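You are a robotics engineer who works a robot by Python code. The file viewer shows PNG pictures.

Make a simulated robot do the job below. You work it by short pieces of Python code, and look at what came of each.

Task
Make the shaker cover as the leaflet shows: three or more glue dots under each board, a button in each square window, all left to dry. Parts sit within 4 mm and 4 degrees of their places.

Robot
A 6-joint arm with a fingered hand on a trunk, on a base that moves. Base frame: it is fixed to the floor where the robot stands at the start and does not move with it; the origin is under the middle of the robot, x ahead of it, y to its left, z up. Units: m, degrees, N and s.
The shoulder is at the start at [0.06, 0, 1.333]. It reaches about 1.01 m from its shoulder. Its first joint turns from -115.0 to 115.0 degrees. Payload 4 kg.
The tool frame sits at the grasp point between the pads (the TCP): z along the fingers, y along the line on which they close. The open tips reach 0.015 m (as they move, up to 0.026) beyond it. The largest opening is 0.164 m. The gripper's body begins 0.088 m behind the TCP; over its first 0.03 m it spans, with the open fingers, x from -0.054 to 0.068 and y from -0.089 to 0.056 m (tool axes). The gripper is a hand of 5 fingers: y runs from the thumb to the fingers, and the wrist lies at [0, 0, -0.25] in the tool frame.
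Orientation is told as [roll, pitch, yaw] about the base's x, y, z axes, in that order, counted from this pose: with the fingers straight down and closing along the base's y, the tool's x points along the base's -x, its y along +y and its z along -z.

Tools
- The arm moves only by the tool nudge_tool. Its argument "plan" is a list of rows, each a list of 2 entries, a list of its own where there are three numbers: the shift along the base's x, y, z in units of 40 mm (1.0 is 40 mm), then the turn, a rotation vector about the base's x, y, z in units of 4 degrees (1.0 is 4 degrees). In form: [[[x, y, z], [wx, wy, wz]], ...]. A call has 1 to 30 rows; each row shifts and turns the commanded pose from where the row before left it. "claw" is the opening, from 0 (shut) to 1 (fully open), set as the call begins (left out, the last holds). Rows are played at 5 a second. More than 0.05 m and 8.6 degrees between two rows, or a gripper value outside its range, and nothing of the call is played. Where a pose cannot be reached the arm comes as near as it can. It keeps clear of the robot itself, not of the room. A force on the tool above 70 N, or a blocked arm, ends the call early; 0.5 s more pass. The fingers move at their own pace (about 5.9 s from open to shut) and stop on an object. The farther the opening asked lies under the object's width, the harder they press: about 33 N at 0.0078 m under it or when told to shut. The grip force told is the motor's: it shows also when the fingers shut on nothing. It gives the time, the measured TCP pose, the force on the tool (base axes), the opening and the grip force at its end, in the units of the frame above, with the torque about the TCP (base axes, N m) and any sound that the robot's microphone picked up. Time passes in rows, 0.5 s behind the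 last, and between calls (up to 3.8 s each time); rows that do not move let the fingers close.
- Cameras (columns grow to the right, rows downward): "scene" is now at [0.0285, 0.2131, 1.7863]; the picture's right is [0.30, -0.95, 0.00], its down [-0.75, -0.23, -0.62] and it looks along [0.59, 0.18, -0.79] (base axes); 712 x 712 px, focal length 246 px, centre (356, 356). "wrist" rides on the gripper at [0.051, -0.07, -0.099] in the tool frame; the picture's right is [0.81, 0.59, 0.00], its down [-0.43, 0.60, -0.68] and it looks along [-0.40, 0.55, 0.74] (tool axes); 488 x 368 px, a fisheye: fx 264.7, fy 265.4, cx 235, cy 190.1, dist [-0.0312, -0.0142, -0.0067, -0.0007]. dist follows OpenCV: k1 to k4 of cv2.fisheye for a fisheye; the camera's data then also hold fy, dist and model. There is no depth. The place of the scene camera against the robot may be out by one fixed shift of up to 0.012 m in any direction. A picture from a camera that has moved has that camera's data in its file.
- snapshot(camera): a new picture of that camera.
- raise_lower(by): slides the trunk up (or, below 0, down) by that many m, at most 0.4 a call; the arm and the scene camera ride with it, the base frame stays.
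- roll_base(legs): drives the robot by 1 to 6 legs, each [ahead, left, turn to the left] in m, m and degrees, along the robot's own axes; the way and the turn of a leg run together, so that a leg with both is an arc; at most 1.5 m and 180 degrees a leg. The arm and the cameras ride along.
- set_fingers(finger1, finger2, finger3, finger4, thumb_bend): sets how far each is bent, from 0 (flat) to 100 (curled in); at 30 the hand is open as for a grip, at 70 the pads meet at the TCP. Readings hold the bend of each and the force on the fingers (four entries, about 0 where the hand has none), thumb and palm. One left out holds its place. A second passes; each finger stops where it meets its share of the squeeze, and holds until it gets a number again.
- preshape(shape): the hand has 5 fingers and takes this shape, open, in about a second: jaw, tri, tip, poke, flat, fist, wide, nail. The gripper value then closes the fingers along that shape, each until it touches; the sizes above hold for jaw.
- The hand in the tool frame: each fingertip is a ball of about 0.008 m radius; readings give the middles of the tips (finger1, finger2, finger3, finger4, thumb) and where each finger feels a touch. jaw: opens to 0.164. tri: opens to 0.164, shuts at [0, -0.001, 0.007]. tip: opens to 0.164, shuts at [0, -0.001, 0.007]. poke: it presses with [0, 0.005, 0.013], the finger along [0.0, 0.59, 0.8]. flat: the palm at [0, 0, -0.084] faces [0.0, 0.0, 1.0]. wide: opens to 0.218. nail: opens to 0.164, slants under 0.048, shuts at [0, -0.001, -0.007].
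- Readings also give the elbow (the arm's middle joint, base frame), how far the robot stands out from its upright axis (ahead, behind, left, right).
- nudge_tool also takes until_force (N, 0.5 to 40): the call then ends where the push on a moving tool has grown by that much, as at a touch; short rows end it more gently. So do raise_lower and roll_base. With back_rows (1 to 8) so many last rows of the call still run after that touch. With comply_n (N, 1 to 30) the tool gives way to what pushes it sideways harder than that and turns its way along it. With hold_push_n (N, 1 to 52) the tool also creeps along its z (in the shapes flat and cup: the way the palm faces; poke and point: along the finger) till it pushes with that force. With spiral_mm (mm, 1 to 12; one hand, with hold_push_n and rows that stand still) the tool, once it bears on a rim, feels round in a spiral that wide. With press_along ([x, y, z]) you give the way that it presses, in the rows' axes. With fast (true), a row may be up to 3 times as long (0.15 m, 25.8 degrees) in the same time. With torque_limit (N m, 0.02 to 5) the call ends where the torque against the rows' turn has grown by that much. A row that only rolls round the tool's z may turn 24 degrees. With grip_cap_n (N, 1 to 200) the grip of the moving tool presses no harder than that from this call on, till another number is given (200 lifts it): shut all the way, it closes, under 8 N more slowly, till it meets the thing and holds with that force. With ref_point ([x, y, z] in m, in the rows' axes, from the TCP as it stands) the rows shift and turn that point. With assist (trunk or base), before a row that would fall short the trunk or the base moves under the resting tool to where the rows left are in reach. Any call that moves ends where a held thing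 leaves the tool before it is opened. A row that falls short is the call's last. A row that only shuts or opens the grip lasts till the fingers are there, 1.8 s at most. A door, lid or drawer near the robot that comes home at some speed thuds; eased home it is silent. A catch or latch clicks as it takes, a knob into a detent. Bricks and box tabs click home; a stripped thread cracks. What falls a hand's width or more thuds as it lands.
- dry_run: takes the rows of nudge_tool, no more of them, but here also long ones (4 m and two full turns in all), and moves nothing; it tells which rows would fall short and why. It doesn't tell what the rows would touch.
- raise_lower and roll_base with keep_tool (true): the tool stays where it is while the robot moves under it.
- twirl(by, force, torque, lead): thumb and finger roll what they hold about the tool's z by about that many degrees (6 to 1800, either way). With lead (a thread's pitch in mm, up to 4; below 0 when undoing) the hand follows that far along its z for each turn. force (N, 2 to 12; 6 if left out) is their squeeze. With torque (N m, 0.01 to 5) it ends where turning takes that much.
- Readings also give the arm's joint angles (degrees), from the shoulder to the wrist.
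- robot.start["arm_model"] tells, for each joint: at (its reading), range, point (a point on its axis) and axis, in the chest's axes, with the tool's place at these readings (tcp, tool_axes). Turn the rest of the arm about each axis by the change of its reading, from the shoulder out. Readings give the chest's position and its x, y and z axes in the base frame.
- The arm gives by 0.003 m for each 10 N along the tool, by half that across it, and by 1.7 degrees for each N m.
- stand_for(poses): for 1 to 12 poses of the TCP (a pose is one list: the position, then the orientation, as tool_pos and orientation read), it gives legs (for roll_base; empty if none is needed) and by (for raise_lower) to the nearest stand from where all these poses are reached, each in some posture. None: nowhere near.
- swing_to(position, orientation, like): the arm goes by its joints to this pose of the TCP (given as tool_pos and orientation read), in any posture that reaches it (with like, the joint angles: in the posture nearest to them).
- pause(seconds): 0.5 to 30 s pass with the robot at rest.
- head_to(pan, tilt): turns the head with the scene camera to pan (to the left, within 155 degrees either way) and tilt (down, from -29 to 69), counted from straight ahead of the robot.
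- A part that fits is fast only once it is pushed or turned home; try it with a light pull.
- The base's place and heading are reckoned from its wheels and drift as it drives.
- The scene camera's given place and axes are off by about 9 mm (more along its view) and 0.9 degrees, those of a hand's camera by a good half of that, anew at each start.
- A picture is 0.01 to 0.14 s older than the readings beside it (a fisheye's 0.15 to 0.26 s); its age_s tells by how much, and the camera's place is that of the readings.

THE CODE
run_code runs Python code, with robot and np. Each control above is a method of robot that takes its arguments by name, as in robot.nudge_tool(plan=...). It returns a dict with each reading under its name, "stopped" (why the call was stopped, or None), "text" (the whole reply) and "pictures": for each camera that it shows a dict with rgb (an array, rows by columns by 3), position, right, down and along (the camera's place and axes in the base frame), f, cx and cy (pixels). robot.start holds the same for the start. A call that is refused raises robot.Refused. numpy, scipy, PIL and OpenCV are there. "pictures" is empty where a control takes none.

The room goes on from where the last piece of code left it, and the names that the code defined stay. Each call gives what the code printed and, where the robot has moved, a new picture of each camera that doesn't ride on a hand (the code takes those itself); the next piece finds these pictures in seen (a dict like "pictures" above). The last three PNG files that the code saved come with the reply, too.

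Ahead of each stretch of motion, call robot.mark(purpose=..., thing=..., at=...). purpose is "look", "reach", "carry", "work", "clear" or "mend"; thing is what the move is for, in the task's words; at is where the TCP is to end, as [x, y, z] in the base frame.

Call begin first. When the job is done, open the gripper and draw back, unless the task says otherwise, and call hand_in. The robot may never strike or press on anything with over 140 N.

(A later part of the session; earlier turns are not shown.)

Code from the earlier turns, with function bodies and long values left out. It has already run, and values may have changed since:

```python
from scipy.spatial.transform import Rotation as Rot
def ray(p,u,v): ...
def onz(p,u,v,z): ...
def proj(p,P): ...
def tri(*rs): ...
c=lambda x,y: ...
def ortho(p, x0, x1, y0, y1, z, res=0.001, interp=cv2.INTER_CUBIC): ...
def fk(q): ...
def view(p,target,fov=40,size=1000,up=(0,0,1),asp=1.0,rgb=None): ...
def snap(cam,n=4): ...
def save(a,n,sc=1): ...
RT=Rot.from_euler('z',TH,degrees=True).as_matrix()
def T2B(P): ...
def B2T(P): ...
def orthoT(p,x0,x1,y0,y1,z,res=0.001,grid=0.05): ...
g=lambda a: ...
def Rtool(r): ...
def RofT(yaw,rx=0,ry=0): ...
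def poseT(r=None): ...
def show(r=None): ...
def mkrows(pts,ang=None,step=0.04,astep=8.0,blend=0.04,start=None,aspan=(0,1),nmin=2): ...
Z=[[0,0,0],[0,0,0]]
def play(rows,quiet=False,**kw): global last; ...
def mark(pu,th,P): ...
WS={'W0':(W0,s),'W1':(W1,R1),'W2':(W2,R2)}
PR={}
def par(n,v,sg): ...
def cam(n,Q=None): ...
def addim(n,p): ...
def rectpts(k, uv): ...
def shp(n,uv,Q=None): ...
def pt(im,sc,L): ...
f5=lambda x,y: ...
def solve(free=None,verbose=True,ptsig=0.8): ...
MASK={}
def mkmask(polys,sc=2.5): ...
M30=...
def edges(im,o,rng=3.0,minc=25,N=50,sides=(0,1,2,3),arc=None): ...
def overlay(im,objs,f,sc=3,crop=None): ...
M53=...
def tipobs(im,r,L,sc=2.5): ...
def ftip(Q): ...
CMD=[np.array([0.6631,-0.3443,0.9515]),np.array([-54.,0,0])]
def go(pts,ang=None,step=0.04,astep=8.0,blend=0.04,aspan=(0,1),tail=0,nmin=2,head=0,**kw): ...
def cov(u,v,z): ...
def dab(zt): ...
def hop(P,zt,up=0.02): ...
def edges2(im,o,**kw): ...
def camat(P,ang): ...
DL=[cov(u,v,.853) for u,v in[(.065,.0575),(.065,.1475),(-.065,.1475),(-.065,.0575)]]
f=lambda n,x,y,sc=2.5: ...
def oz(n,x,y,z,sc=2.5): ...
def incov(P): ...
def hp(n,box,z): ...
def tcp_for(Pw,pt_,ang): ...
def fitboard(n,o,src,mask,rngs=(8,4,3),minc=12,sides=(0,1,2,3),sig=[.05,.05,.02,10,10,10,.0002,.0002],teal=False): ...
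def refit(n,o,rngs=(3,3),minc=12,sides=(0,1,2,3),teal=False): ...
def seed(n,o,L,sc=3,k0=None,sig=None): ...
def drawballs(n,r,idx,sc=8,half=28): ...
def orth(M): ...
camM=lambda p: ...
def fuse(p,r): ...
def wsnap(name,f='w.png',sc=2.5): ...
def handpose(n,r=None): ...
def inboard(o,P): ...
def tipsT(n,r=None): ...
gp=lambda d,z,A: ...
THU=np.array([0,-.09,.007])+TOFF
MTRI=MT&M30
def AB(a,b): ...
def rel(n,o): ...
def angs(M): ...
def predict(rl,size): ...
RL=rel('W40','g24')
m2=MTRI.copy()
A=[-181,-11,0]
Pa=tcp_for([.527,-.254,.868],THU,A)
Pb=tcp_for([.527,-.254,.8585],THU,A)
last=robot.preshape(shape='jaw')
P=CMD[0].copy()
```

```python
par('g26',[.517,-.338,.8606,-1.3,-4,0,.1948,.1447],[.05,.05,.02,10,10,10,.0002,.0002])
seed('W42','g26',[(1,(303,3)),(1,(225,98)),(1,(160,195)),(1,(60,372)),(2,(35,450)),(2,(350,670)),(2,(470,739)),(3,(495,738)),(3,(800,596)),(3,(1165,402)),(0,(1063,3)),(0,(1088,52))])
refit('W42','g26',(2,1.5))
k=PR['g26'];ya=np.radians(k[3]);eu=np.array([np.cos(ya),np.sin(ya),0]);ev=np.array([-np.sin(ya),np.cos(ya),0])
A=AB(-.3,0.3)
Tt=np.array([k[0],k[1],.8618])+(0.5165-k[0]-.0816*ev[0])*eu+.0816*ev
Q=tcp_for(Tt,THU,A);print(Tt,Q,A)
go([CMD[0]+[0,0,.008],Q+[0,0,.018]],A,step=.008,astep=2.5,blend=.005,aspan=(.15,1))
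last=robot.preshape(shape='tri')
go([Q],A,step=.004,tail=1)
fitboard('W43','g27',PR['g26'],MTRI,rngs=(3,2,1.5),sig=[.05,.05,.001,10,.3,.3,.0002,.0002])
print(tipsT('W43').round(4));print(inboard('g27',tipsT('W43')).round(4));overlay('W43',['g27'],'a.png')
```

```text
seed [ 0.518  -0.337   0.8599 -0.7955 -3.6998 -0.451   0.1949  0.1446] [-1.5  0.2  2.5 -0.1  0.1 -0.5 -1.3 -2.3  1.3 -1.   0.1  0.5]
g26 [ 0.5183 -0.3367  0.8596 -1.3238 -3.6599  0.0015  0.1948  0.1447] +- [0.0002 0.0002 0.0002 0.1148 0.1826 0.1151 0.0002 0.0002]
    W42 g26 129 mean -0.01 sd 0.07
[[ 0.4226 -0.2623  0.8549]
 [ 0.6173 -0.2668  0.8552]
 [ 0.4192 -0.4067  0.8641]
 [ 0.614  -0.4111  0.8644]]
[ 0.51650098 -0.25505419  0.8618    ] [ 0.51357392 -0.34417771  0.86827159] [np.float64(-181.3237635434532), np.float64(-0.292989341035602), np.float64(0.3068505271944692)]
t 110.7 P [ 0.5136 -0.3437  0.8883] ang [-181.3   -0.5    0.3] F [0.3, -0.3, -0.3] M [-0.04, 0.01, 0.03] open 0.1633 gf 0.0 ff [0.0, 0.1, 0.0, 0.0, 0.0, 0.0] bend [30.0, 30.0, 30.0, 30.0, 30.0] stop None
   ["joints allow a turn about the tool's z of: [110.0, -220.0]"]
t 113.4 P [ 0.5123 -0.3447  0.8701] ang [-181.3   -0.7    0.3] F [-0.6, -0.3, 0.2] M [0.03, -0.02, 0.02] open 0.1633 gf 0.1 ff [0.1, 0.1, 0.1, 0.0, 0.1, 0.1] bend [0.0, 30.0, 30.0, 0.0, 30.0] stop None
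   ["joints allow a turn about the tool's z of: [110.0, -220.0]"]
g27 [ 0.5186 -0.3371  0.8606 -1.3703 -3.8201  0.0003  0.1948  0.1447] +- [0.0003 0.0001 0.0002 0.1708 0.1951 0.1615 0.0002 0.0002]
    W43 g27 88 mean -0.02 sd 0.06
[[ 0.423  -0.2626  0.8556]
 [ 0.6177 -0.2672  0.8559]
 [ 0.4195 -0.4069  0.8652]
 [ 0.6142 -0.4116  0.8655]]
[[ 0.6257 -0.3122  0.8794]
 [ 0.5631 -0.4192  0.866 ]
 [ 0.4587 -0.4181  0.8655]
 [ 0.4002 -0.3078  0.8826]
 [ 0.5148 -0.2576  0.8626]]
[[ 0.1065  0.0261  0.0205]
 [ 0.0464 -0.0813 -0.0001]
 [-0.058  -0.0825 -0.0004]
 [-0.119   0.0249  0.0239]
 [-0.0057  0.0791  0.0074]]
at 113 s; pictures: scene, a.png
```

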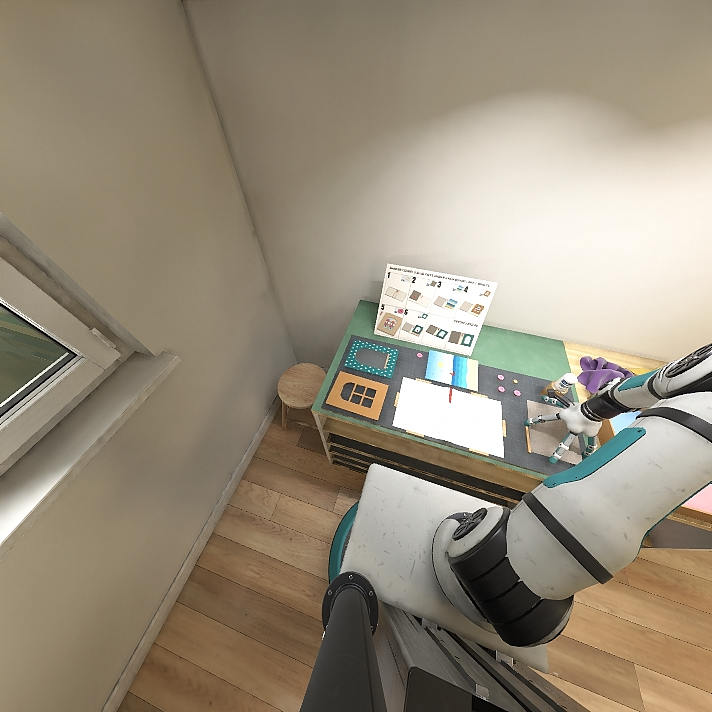

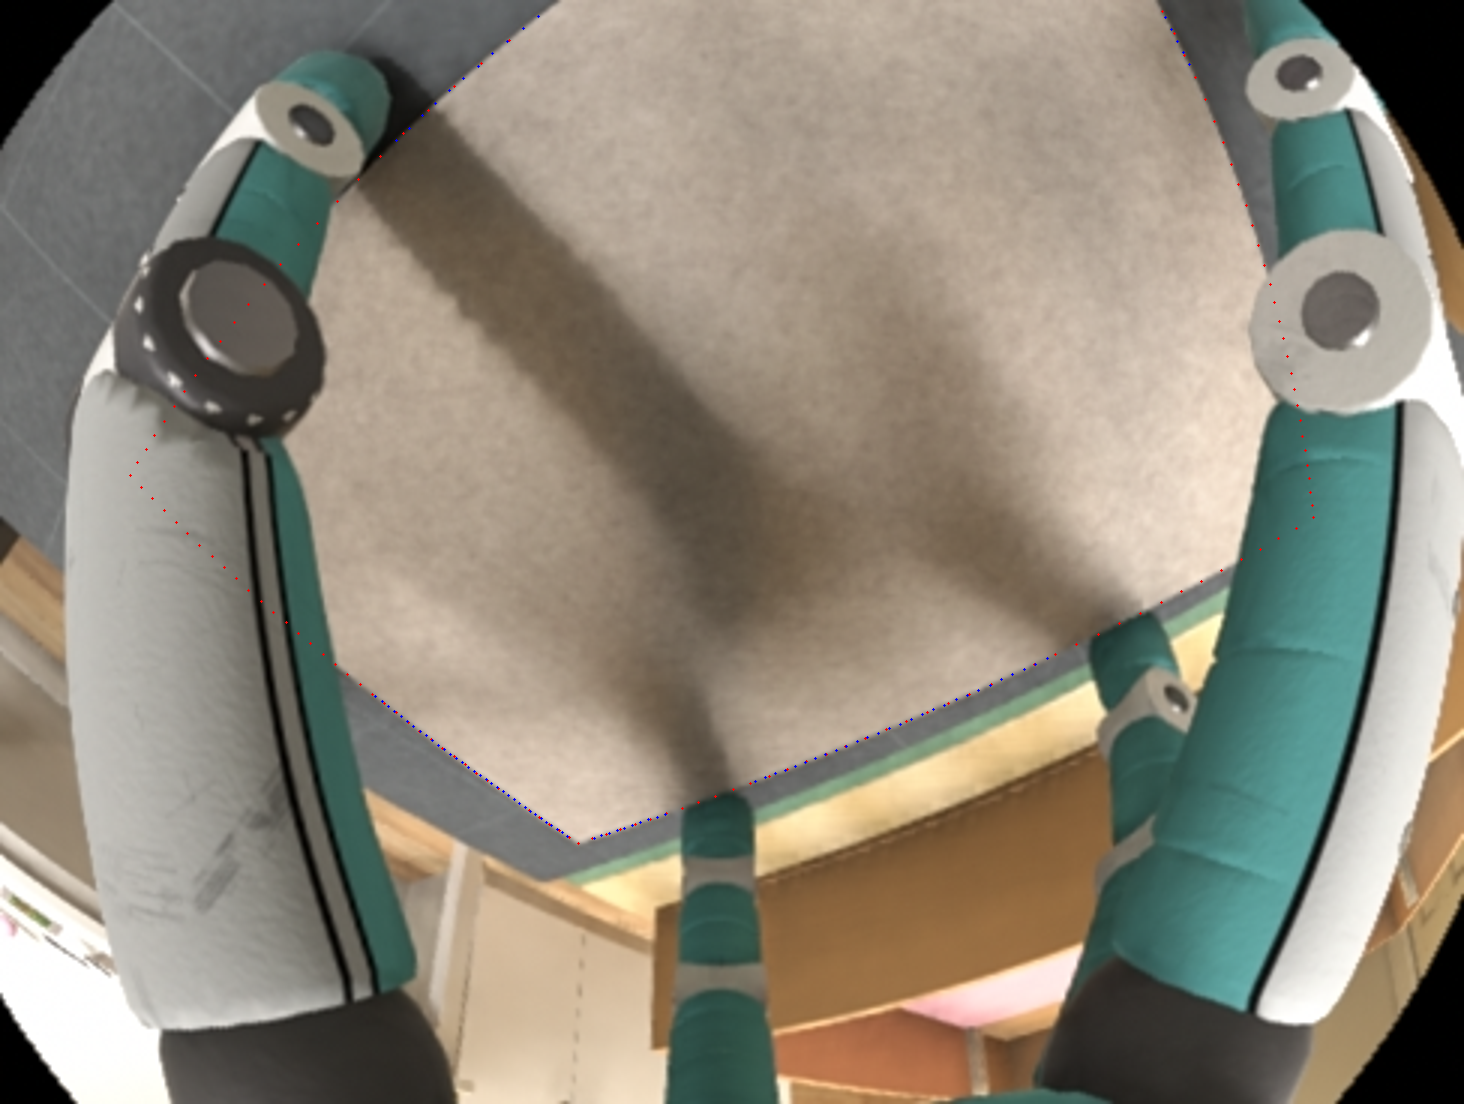

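```python
go([CMD[0]+[.001,.002,-.0008]],CMD[1]+[0,.4,0],step=.002,quiet=True)
last=robot.set_fingers(finger1=26)
play([Z]*4);print(last['fingertips'])
m=MTRI.copy();m[0:140,365:]=0;m[140:260,375:]=0
k=PR['g27'].copy();k[2]=.863;k[4]=0.1;k[5]=4.4
fitboard('W44','g28',k,m,rngs=(3,2,1.5))
print(tipsT('W44').round(4));print(inboard('g28',tipsT('W44')).round(4));overlay('W44',['g28'],'a.png')
```

```text
t 116.5 P [ 0.5151 -0.3435  0.8677] ang [-181.3    0.1    0.1] F [0.2, -0.3, 0.8] M [0.02, 0.02, 0.01] open 0.0953 gf 0.1 ff [0.3, 0.1, 0.1, 0.0, 0.0, 0.1] bend [24.0, 30.0, 30.0, 0.0, 30.0] stop None
   ['mean force: [-0.22, -0.11, 0.25]', "joints allow a turn about the tool's z of: [110.0, -220.0]"]
[[0.0931, -0.0299, 0.0038], [0.0523, 0.0731, 0.0061], [-0.053, 0.0734, 0.0057], [-0.1134, -0.0354, -0.0116], [0.0002, -0.0884, 0.0072]]
g28 [ 0.5198 -0.3369  0.8598 -1.0734 -3.8067  0.0715  0.1948  0.1447] +- [0.0021 0.0002 0.0007 0.696  0.6333 0.5764 0.0002 0.0002]
    W44 g28 82 mean -0.00 sd 0.05
[[ 0.4238 -0.2628  0.855 ]
 [ 0.6185 -0.2665  0.855 ]
 [ 0.4211 -0.4072  0.8646]
 [ 0.6158 -0.4109  0.8646]]
[[ 0.6087 -0.3176  0.865 ]
 [ 0.5656 -0.4196  0.8627]
 [ 0.4603 -0.4175  0.8633]
 [ 0.4024 -0.3073  0.8808]
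 [ 0.5172 -0.2569  0.8618]]
[[ 0.0885  0.0206  0.0066]
 [ 0.0473 -0.0819 -0.0026]
 [-0.058  -0.0818 -0.002 ]
 [-0.1179  0.0259  0.0228]
 [-0.0041  0.0795  0.0073]]
at 117 s; pictures: scene, a.png
```

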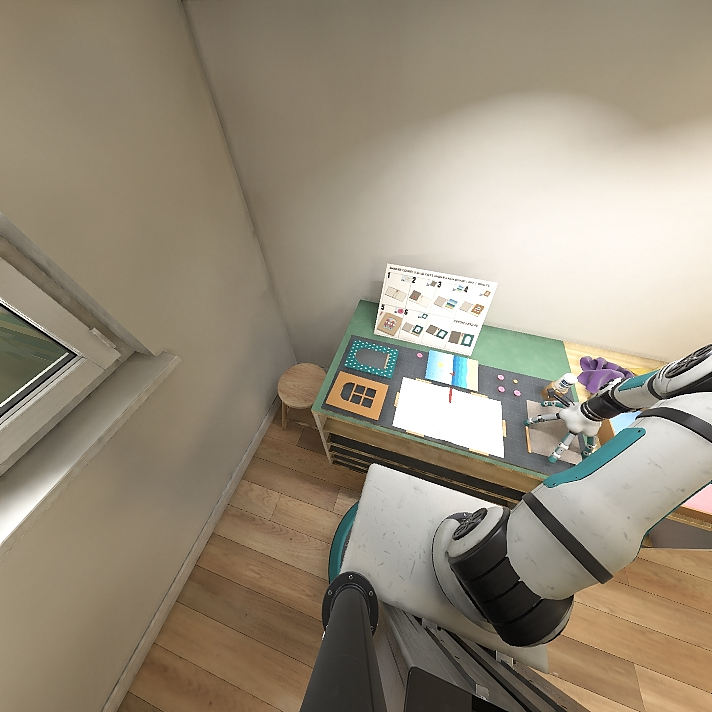

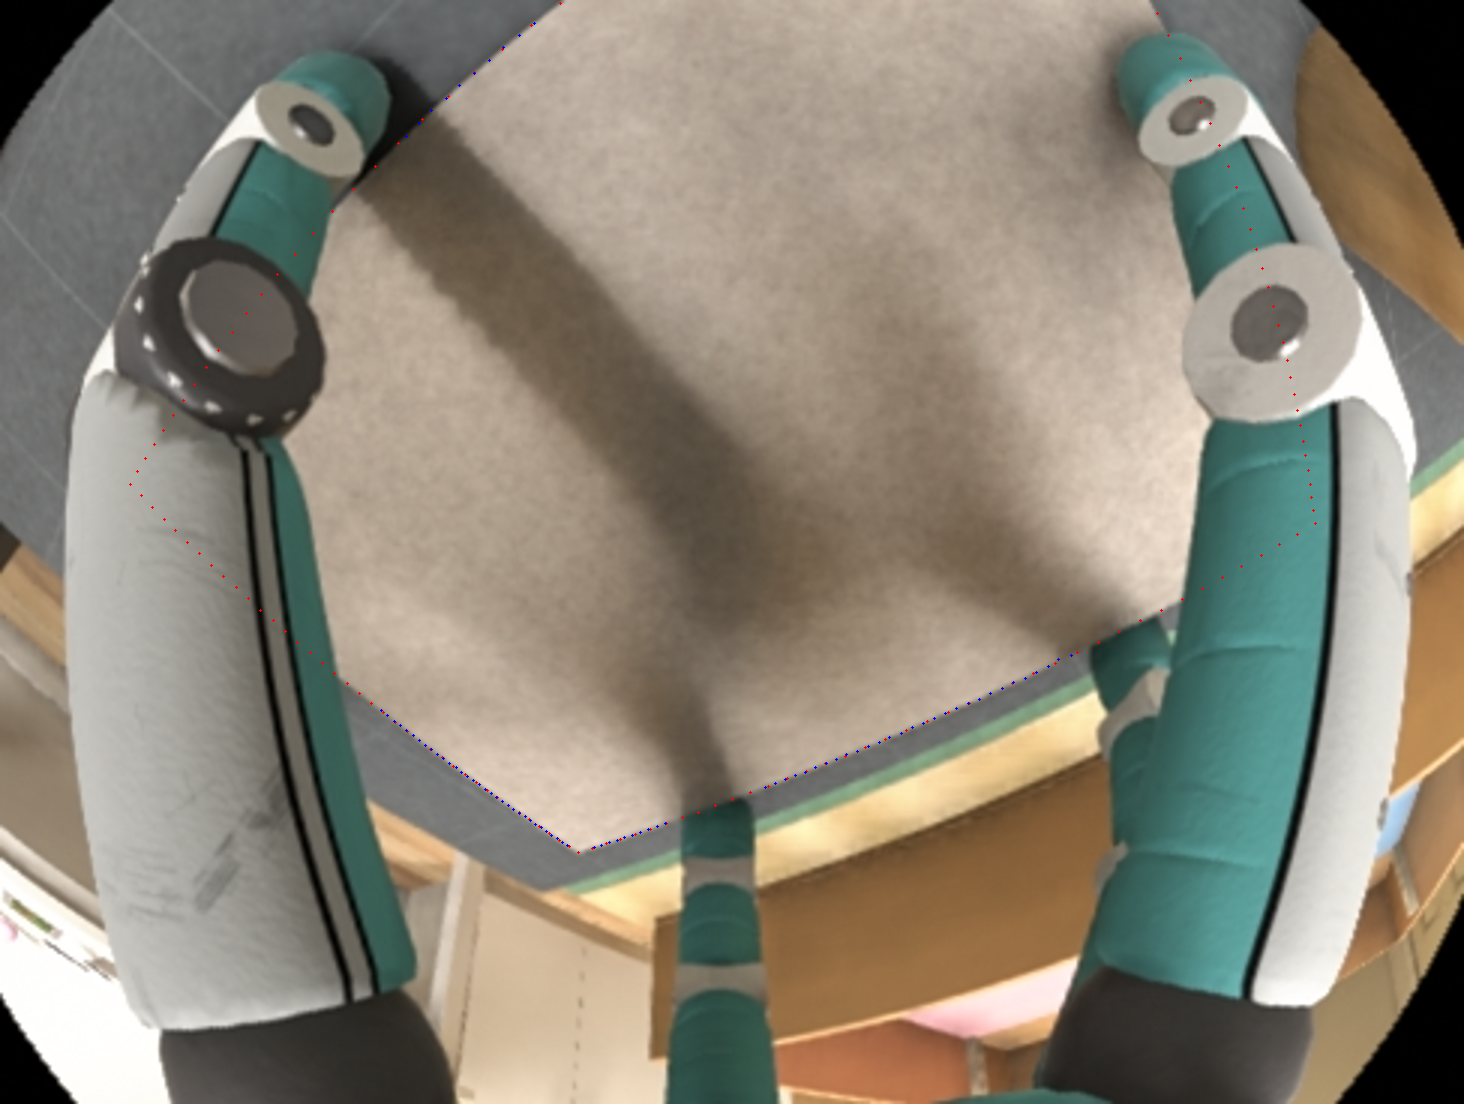

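```python
last=robot.set_fingers(finger1=32)
go([CMD[0]+[0,.0008,0]],CMD[1]+[0,0,.9],step=.002,tail=2);print(last['fingertips'])
m[0:140,358:]=0
k=PR['g27'].copy();k[2]=.863;k[4]=0.1;k[5]=4.4
fitboard('W45','g29',k,m,rngs=(3,2,1.5))
print(tipsT('W45').round(4));print(inboard('g29',tipsT('W45')).round(4));overlay('W45',['g29'],'a.png')
```

```text
t 118.8 P [ 0.5144 -0.3431  0.8678] ang [-181.4   -0.2    0.6] F [0.1, 0.1, 2.0] M [0.09, -0.17, 0.0] open 0.0915 gf 1.7 ff [2.1, 0.2, 0.4, 0.0, 0.1, 0.0] bend [30.0, 30.0, 30.0, 0.0, 15.0] stop None
   ['mean force: [0.33, -0.36, 2.66]', 'touch: [[0.0865, -0.0272, 0.0125], -, [-0.0534, 0.0658, 0.0023], -, -]', "joints allow a turn about the tool's z of: [110.0, -220.0]"]
[[0.0857, -0.0274, 0.0067], [0.0523, 0.0731, 0.0061], [-0.0531, 0.0739, 0.0063], [-0.1134, -0.0354, -0.0116], [-0.0001, -0.0904, 0.0066]]
g29 [ 0.52   -0.3364  0.8625 -1.8093  0.0843  4.3948  0.1948  0.1447] +- [0.0018 0.0002 0.0006 0.5996 0.6059 0.4489 0.0002 0.0002]
    W45 g29 81 mean -0.00 sd 0.10
[[ 0.4252 -0.261   0.8699]
 [ 0.6193 -0.2672  0.855 ]
 [ 0.4206 -0.4057  0.87  ]
 [ 0.6147 -0.4118  0.8551]]
[[ 0.6016 -0.3184  0.8615]
 [ 0.5658 -0.418   0.8626]
 [ 0.4604 -0.4163  0.8636]
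 [ 0.403  -0.3055  0.8818]
 [ 0.5174 -0.2533  0.8623]]
[[ 0.0809  0.0206  0.0052]
 [ 0.0482 -0.0801  0.0038]
 [-0.0569 -0.0817 -0.0034]
 [-0.119   0.0272  0.0103]
 [-0.0052  0.083  -0.0005]]
at 119 s; pictures: scene, a.png
```

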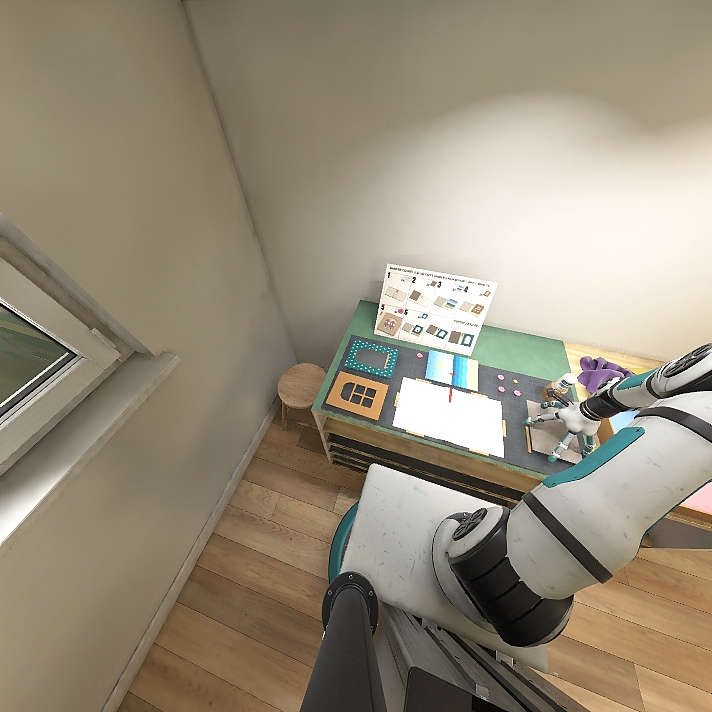

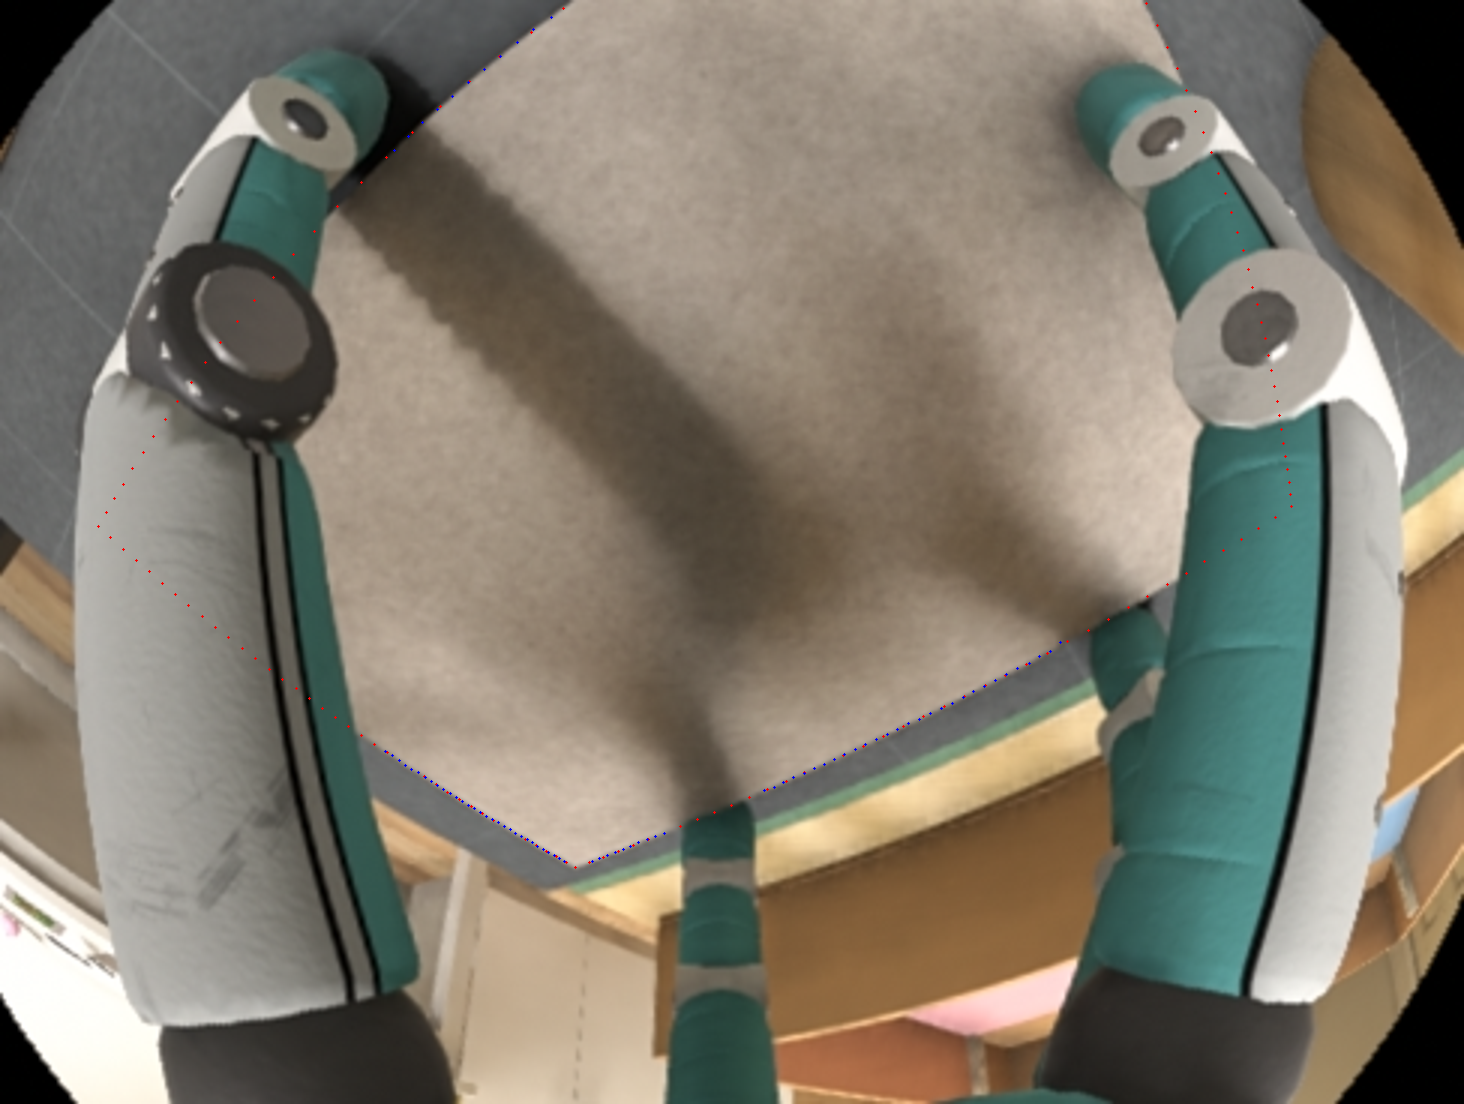

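```python
P=CMD[0]+[.004,-.051,0.0003]
mark('mend','grey board',P)
go([P],step=.005,until_force=8,tail=1);print(last['fingertips'])
k=PR['g29'].copy();k[:2]+=(poseT()[0]-poseT(WS['W45'][1])[0])[:2]+[0,.003]
fitboard('W46','g30',k,m,rngs=(3,2,1.5))
print(tipsT('W46').round(4));print(inboard('g30',tipsT('W46')).round(4));overlay('W46',['g30'],'a.png')
```

```text
t 119.6 P [ 0.5146 -0.3469  0.8679] ang [-181.3    0.     0.8] F [-0.7, 1.2, 1.4] M [0.04, -0.08, 0.08] open 0.091 gf 1.3 ff [1.3, 0.0, 0.0, 0.0, 0.3, 0.1] bend [30.0, 30.0, 30.0, 0.0, 14.0] stop stopped in row 3: the held thing left the tool; the commanded pose is now the measured one
   ['touch: [[0.0853, -0.0264, 0.013], -, -, -, -]', "joints allow a turn about the tool's z of: [110.0, -220.0]", 'stopped in row 3: the held thing left the tool; the commanded pose is now the measured one']
[[0.0857, -0.0274, 0.0067], [0.0523, 0.0731, 0.0061], [-0.0532, 0.0733, 0.0061], [-0.1134, -0.0354, -0.0116], [-0.0001, -0.0904, 0.0066]]
g30 [ 0.5197 -0.3392  0.8626 -1.7018  0.1669  4.4523  0.1948  0.1447] +- [0.0028 0.0002 0.0008 0.9448 0.8371 0.7033 0.0002 0.0002]
    W46 g30 77 mean -0.01 sd 0.07
[[ 0.4248 -0.264   0.8702]
 [ 0.6189 -0.2697  0.8551]
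 [ 0.4205 -0.4086  0.8701]
 [ 0.6146 -0.4144  0.855 ]]
[[ 0.6008 -0.3238  0.8617]
 [ 0.5652 -0.4235  0.8627]
 [ 0.4597 -0.4214  0.8642]
 [ 0.4022 -0.3114  0.8826]
 [ 0.5164 -0.2589  0.8629]]
[[ 0.0805  0.0178  0.0053]
 [ 0.0478 -0.083   0.0039]
 [-0.0575 -0.0839 -0.0029]
 [-0.1195  0.0243  0.0108]
 [-0.0056  0.0802 -0.0002]]
at 120 s; pictures: scene, a.png
```

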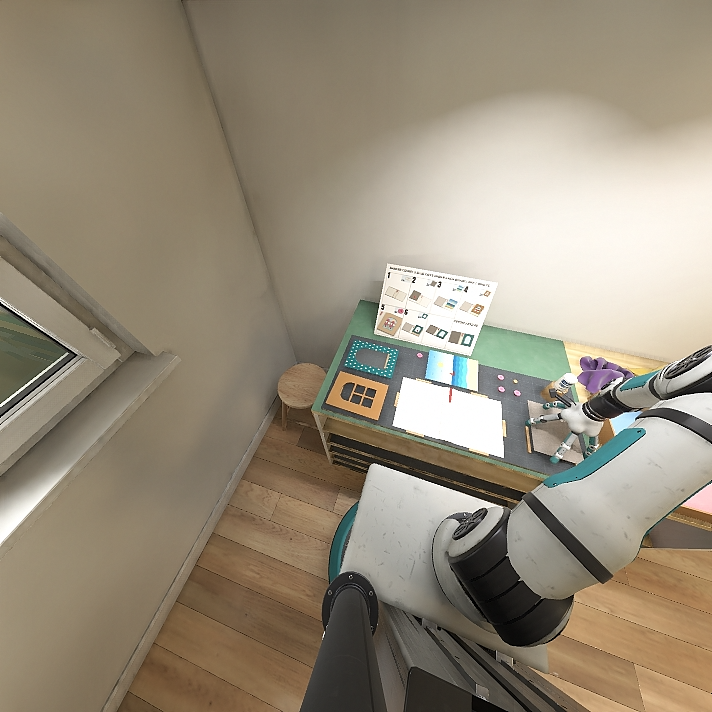

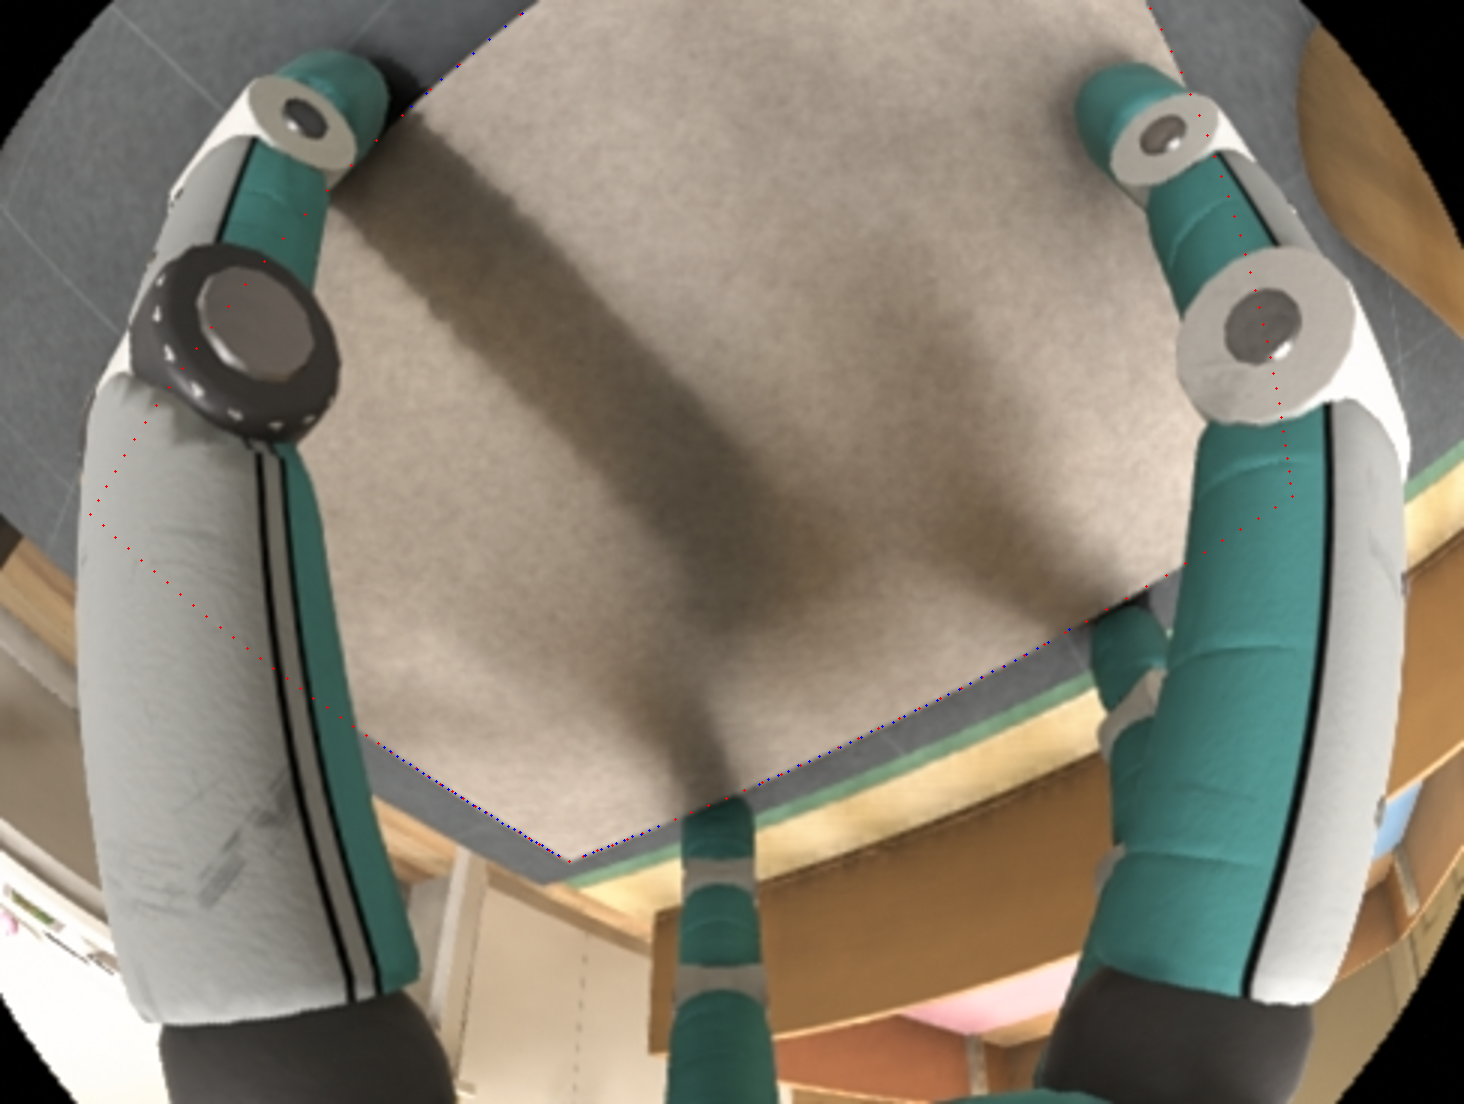

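```python
CMD[:]=list(poseT())
P=CMD[0]+[.004,-.046,-0.0004]
go([P],step=.005,until_force=8,tail=1);print(last['fingertips'])
k=PR['g30'].copy();k[:2]+=(poseT()[0]-poseT(WS['W46'][1])[0])[:2]
fitboard('W47','g31',k,m,rngs=(3,2,1.5))
print(tipsT('W47').round(4));print(inboard('g31',tipsT('W47')).round(4));overlay('W47',['g31'],'a.png')
```

```text
t 122.3 P [ 0.5189 -0.3942  0.8686] ang [-181.1    0.1    0.5] F [-0.6, 1.0, 2.0] M [0.13, -0.15, 0.11] open 0.0889 gf 1.3 ff [2.3, 0.0, 0.1, 0.1, 0.5, 0.0] bend [32.0, 30.0, 30.0, 0.0, 14.0] stop None
   ['touch: [[0.0813, -0.0267, 0.0138], -, -, -, [-0.0001, -0.083, 0.0085]]', "joints allow a turn about the tool's z of: [120.0, -220.0]"]
[[0.0813, -0.0256, 0.0067], [0.0523, 0.0731, 0.0061], [-0.0532, 0.0733, 0.0061], [-0.1134, -0.0354, -0.0116], [-0.0001, -0.0904, 0.0066]]
g31 [ 0.5264 -0.3862  0.8621  0.3261  1.2453  5.7843  0.1948  0.1447] +- [0.0254 0.0231 0.0155 6.5213 5.0699 4.9561 0.0002 0.0002]
    W47 g31 68 mean 0.02 sd 0.17
[[ 0.4292 -0.3145  0.8735]
 [ 0.623  -0.3132  0.8539]
 [ 0.4299 -0.4592  0.8703]
 [ 0.6237 -0.4579  0.8507]]
[[ 0.601  -0.3717  0.8633]
 [ 0.5702 -0.4699  0.8639]
 [ 0.4647 -0.4681  0.8648]
 [ 0.4067 -0.3584  0.8833]
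 [ 0.5208 -0.3055  0.8643]]
[[ 0.0742  0.0142  0.0083]
 [ 0.0428 -0.0838  0.008 ]
 [-0.0622 -0.0815 -0.0018]
 [-0.1211  0.0288  0.0084]
 [-0.0052  0.0808 -0.0002]]
at 122 s; pictures: scene, a.png
```

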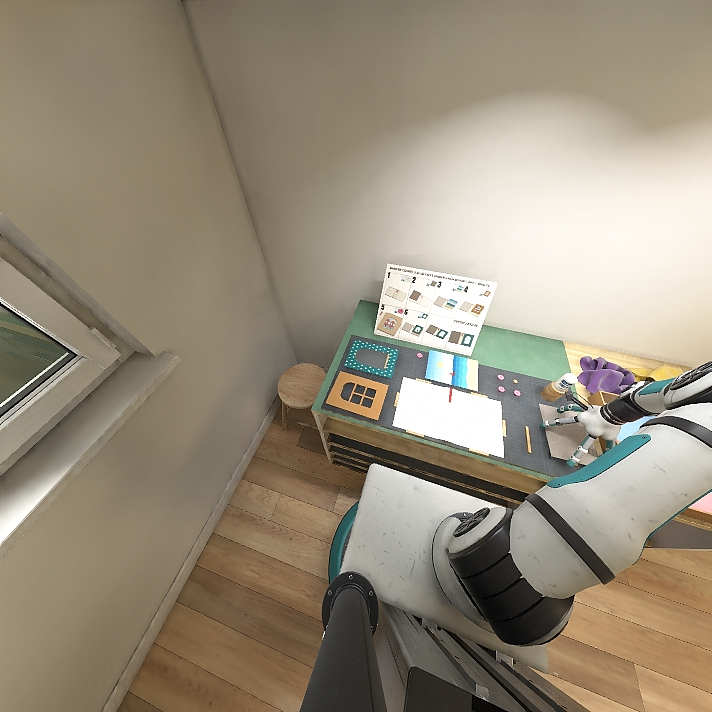

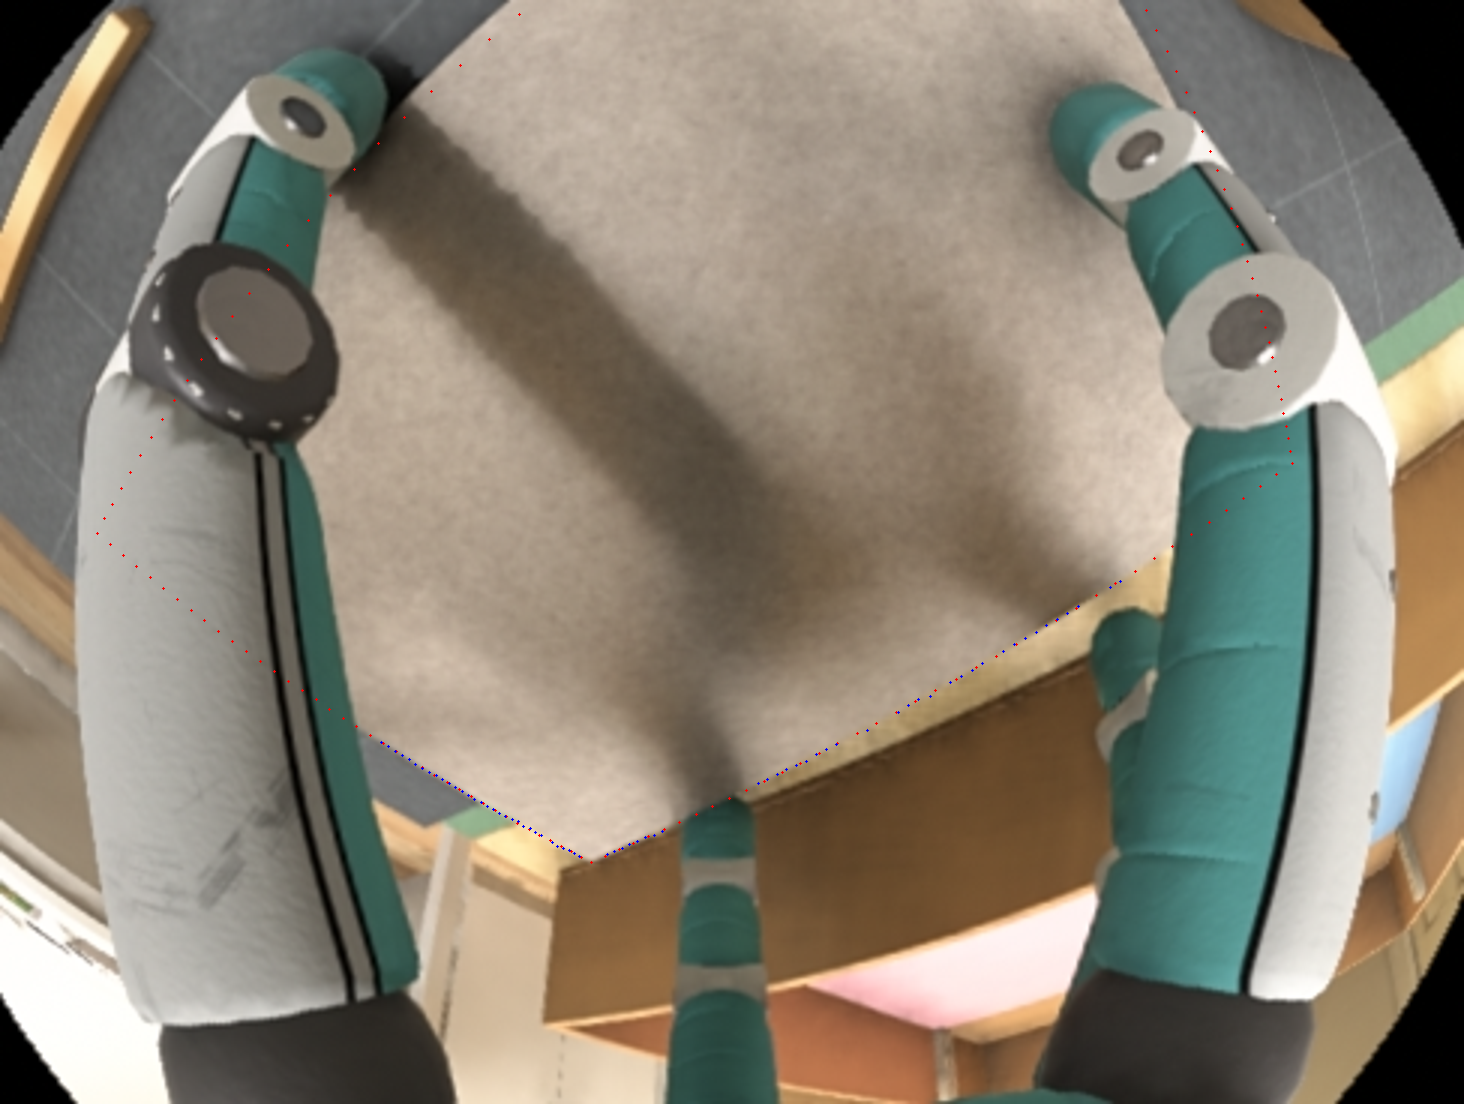

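```python
mark('clear','grey board',CMD[0]+[0,0,.04])
go([CMD[0]+[0,.0012,.001],CMD[0]+[0,.0012,.03],CMD[0]+[0.0,.01,.05]],[-180.3,0,0],step=.008,blend=.005,aspan=(0,.1))
last=robot.preshape(shape='jaw');show();print(last['fingertips'])
W48=wsnap('W48',sc=3);addim('W48',W48);MASK['W48']=M30
```

```text
t 123.1 P [ 0.5186 -0.3922  0.8778] ang [-180.6   -0.    -0.3] F [0.4, 0.6, 0.0] M [-0.03, 0.02, -0.02] open 0.0883 gf 0.0 ff [0.0, 0.0, 0.0, 0.0, 0.1, 0.0] bend [33.0, 30.0, 30.0, 0.0, 15.0] stop stopped in row 3: the held thing left the tool; the commanded pose is now the measured one
   ["joints allow a turn about the tool's z of: [120.0, -220.0]", 'stopped in row 3: the held thing left the tool; the commanded pose is now the measured one']
t 124.0 P [ 0.5188 -0.3923  0.8778] ang [-180.5   -0.    -0.2] F [0.5, 0.2, -0.6] M [0.02, 0.01, 0.01] open 0.1634 gf 0.2 ff [0.0, 0.0, 0.0, 0.0, 0.1, 0.0] bend [30.0, 30.0, 30.0, 29.0, 24.0] stop None
[[0.0863, -0.0269, 0.006], [0.0523, 0.0731, 0.0061], [-0.0532, 0.0733, 0.0061], [-0.0865, -0.028, 0.0054], [0.0003, -0.0887, 0.0072]]
at 124 s; pictures: scene, w.png
```

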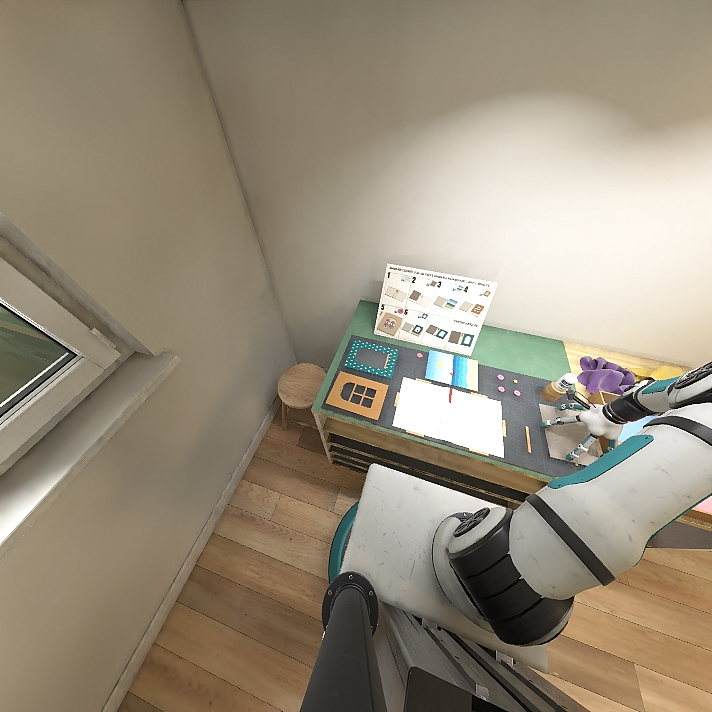

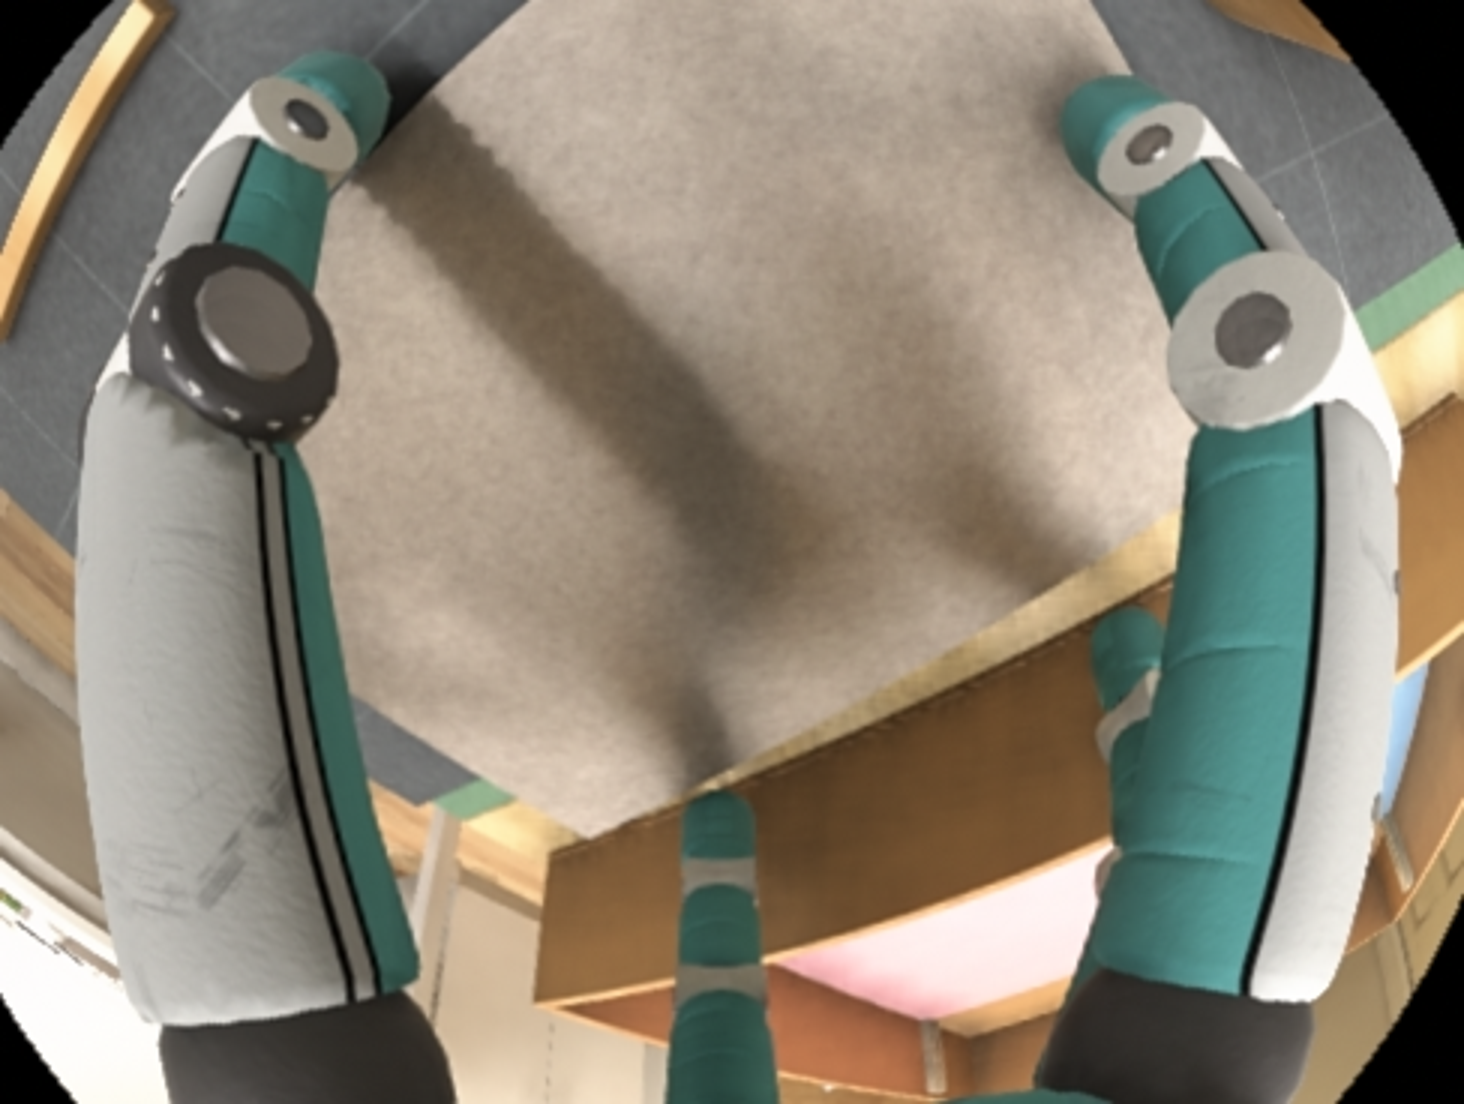

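```python
CMD[:]=list(poseT())
par('g32',[.522,-.385,.862,1,0,4,.1948,.1447],[.05,.05,.02,10,10,10,.0002,.0002])
seed('W48','g32',[(1,(524,3)),(1,(440,82)),(1,(385,137)),(2,(360,696)),(2,(470,771)),(2,(580,832)),(3,(605,832)),(3,(800,741)),(3,(1000,617)),(3,(1170,511)),(0,(1089,3)),(0,(1127,68))])
refit('W48','g32',(1.5,1.5))
HB=np.array([0.6615,-0.3437,0.952])
mark('reach','glue bottle',HB)
go([CMD[0]+[0,0,.045]],[-180,0,0],step=.02,quiet=True)
go([[.53,-.37,1.025],[HB[0],HB[1],1.035],HB],-180,step=.022,blend=.03,claw=.42,tail=1)
W49=wsnap('W49',sc=3);addim('W49',W49);MASK['W49']=M53
overlay('W49',['g32','hold','btop'],'w.png')
```

```text
seed [ 0.5222 -0.383   0.8622  2.9869 -1.1347  4.0406  0.1948  0.1447] [-0.2  0.6 -0.5  0.7 -1.4  0.8 -1.7  3.4 -1.9  0.2  0.3 -0.3]
g32 [ 0.522  -0.3831  0.8626  2.5189 -0.5599  4.0251  0.1948  0.1447] +- [0.0004 0.0002 0.0003 0.2011 0.3041 0.201  0.0002 0.0002]
    W48 g32 85 mean -0.01 sd 0.13
[[ 0.4218 -0.315   0.869 ]
 [ 0.6159 -0.3066  0.8552]
 [ 0.4282 -0.4596  0.87  ]
 [ 0.6223 -0.4511  0.8562]]
t 128.9 P [ 0.6636 -0.345   0.9529] ang [-179.9   -0.1   -0.1] F [-0.3, 0.0, 0.2] M [0.0, 0.0, -0.02] open 0.0694 gf 0.0 ff [0.0, 0.0, 0.1, 0.1, 0.0, 0.1] bend [53.0, 53.0, 53.0, 53.0, 53.0] stop None
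   ["joints allow a turn about the tool's z of: [110.0, -230.0]"]
at 129 s; pictures: scene, w.png
```

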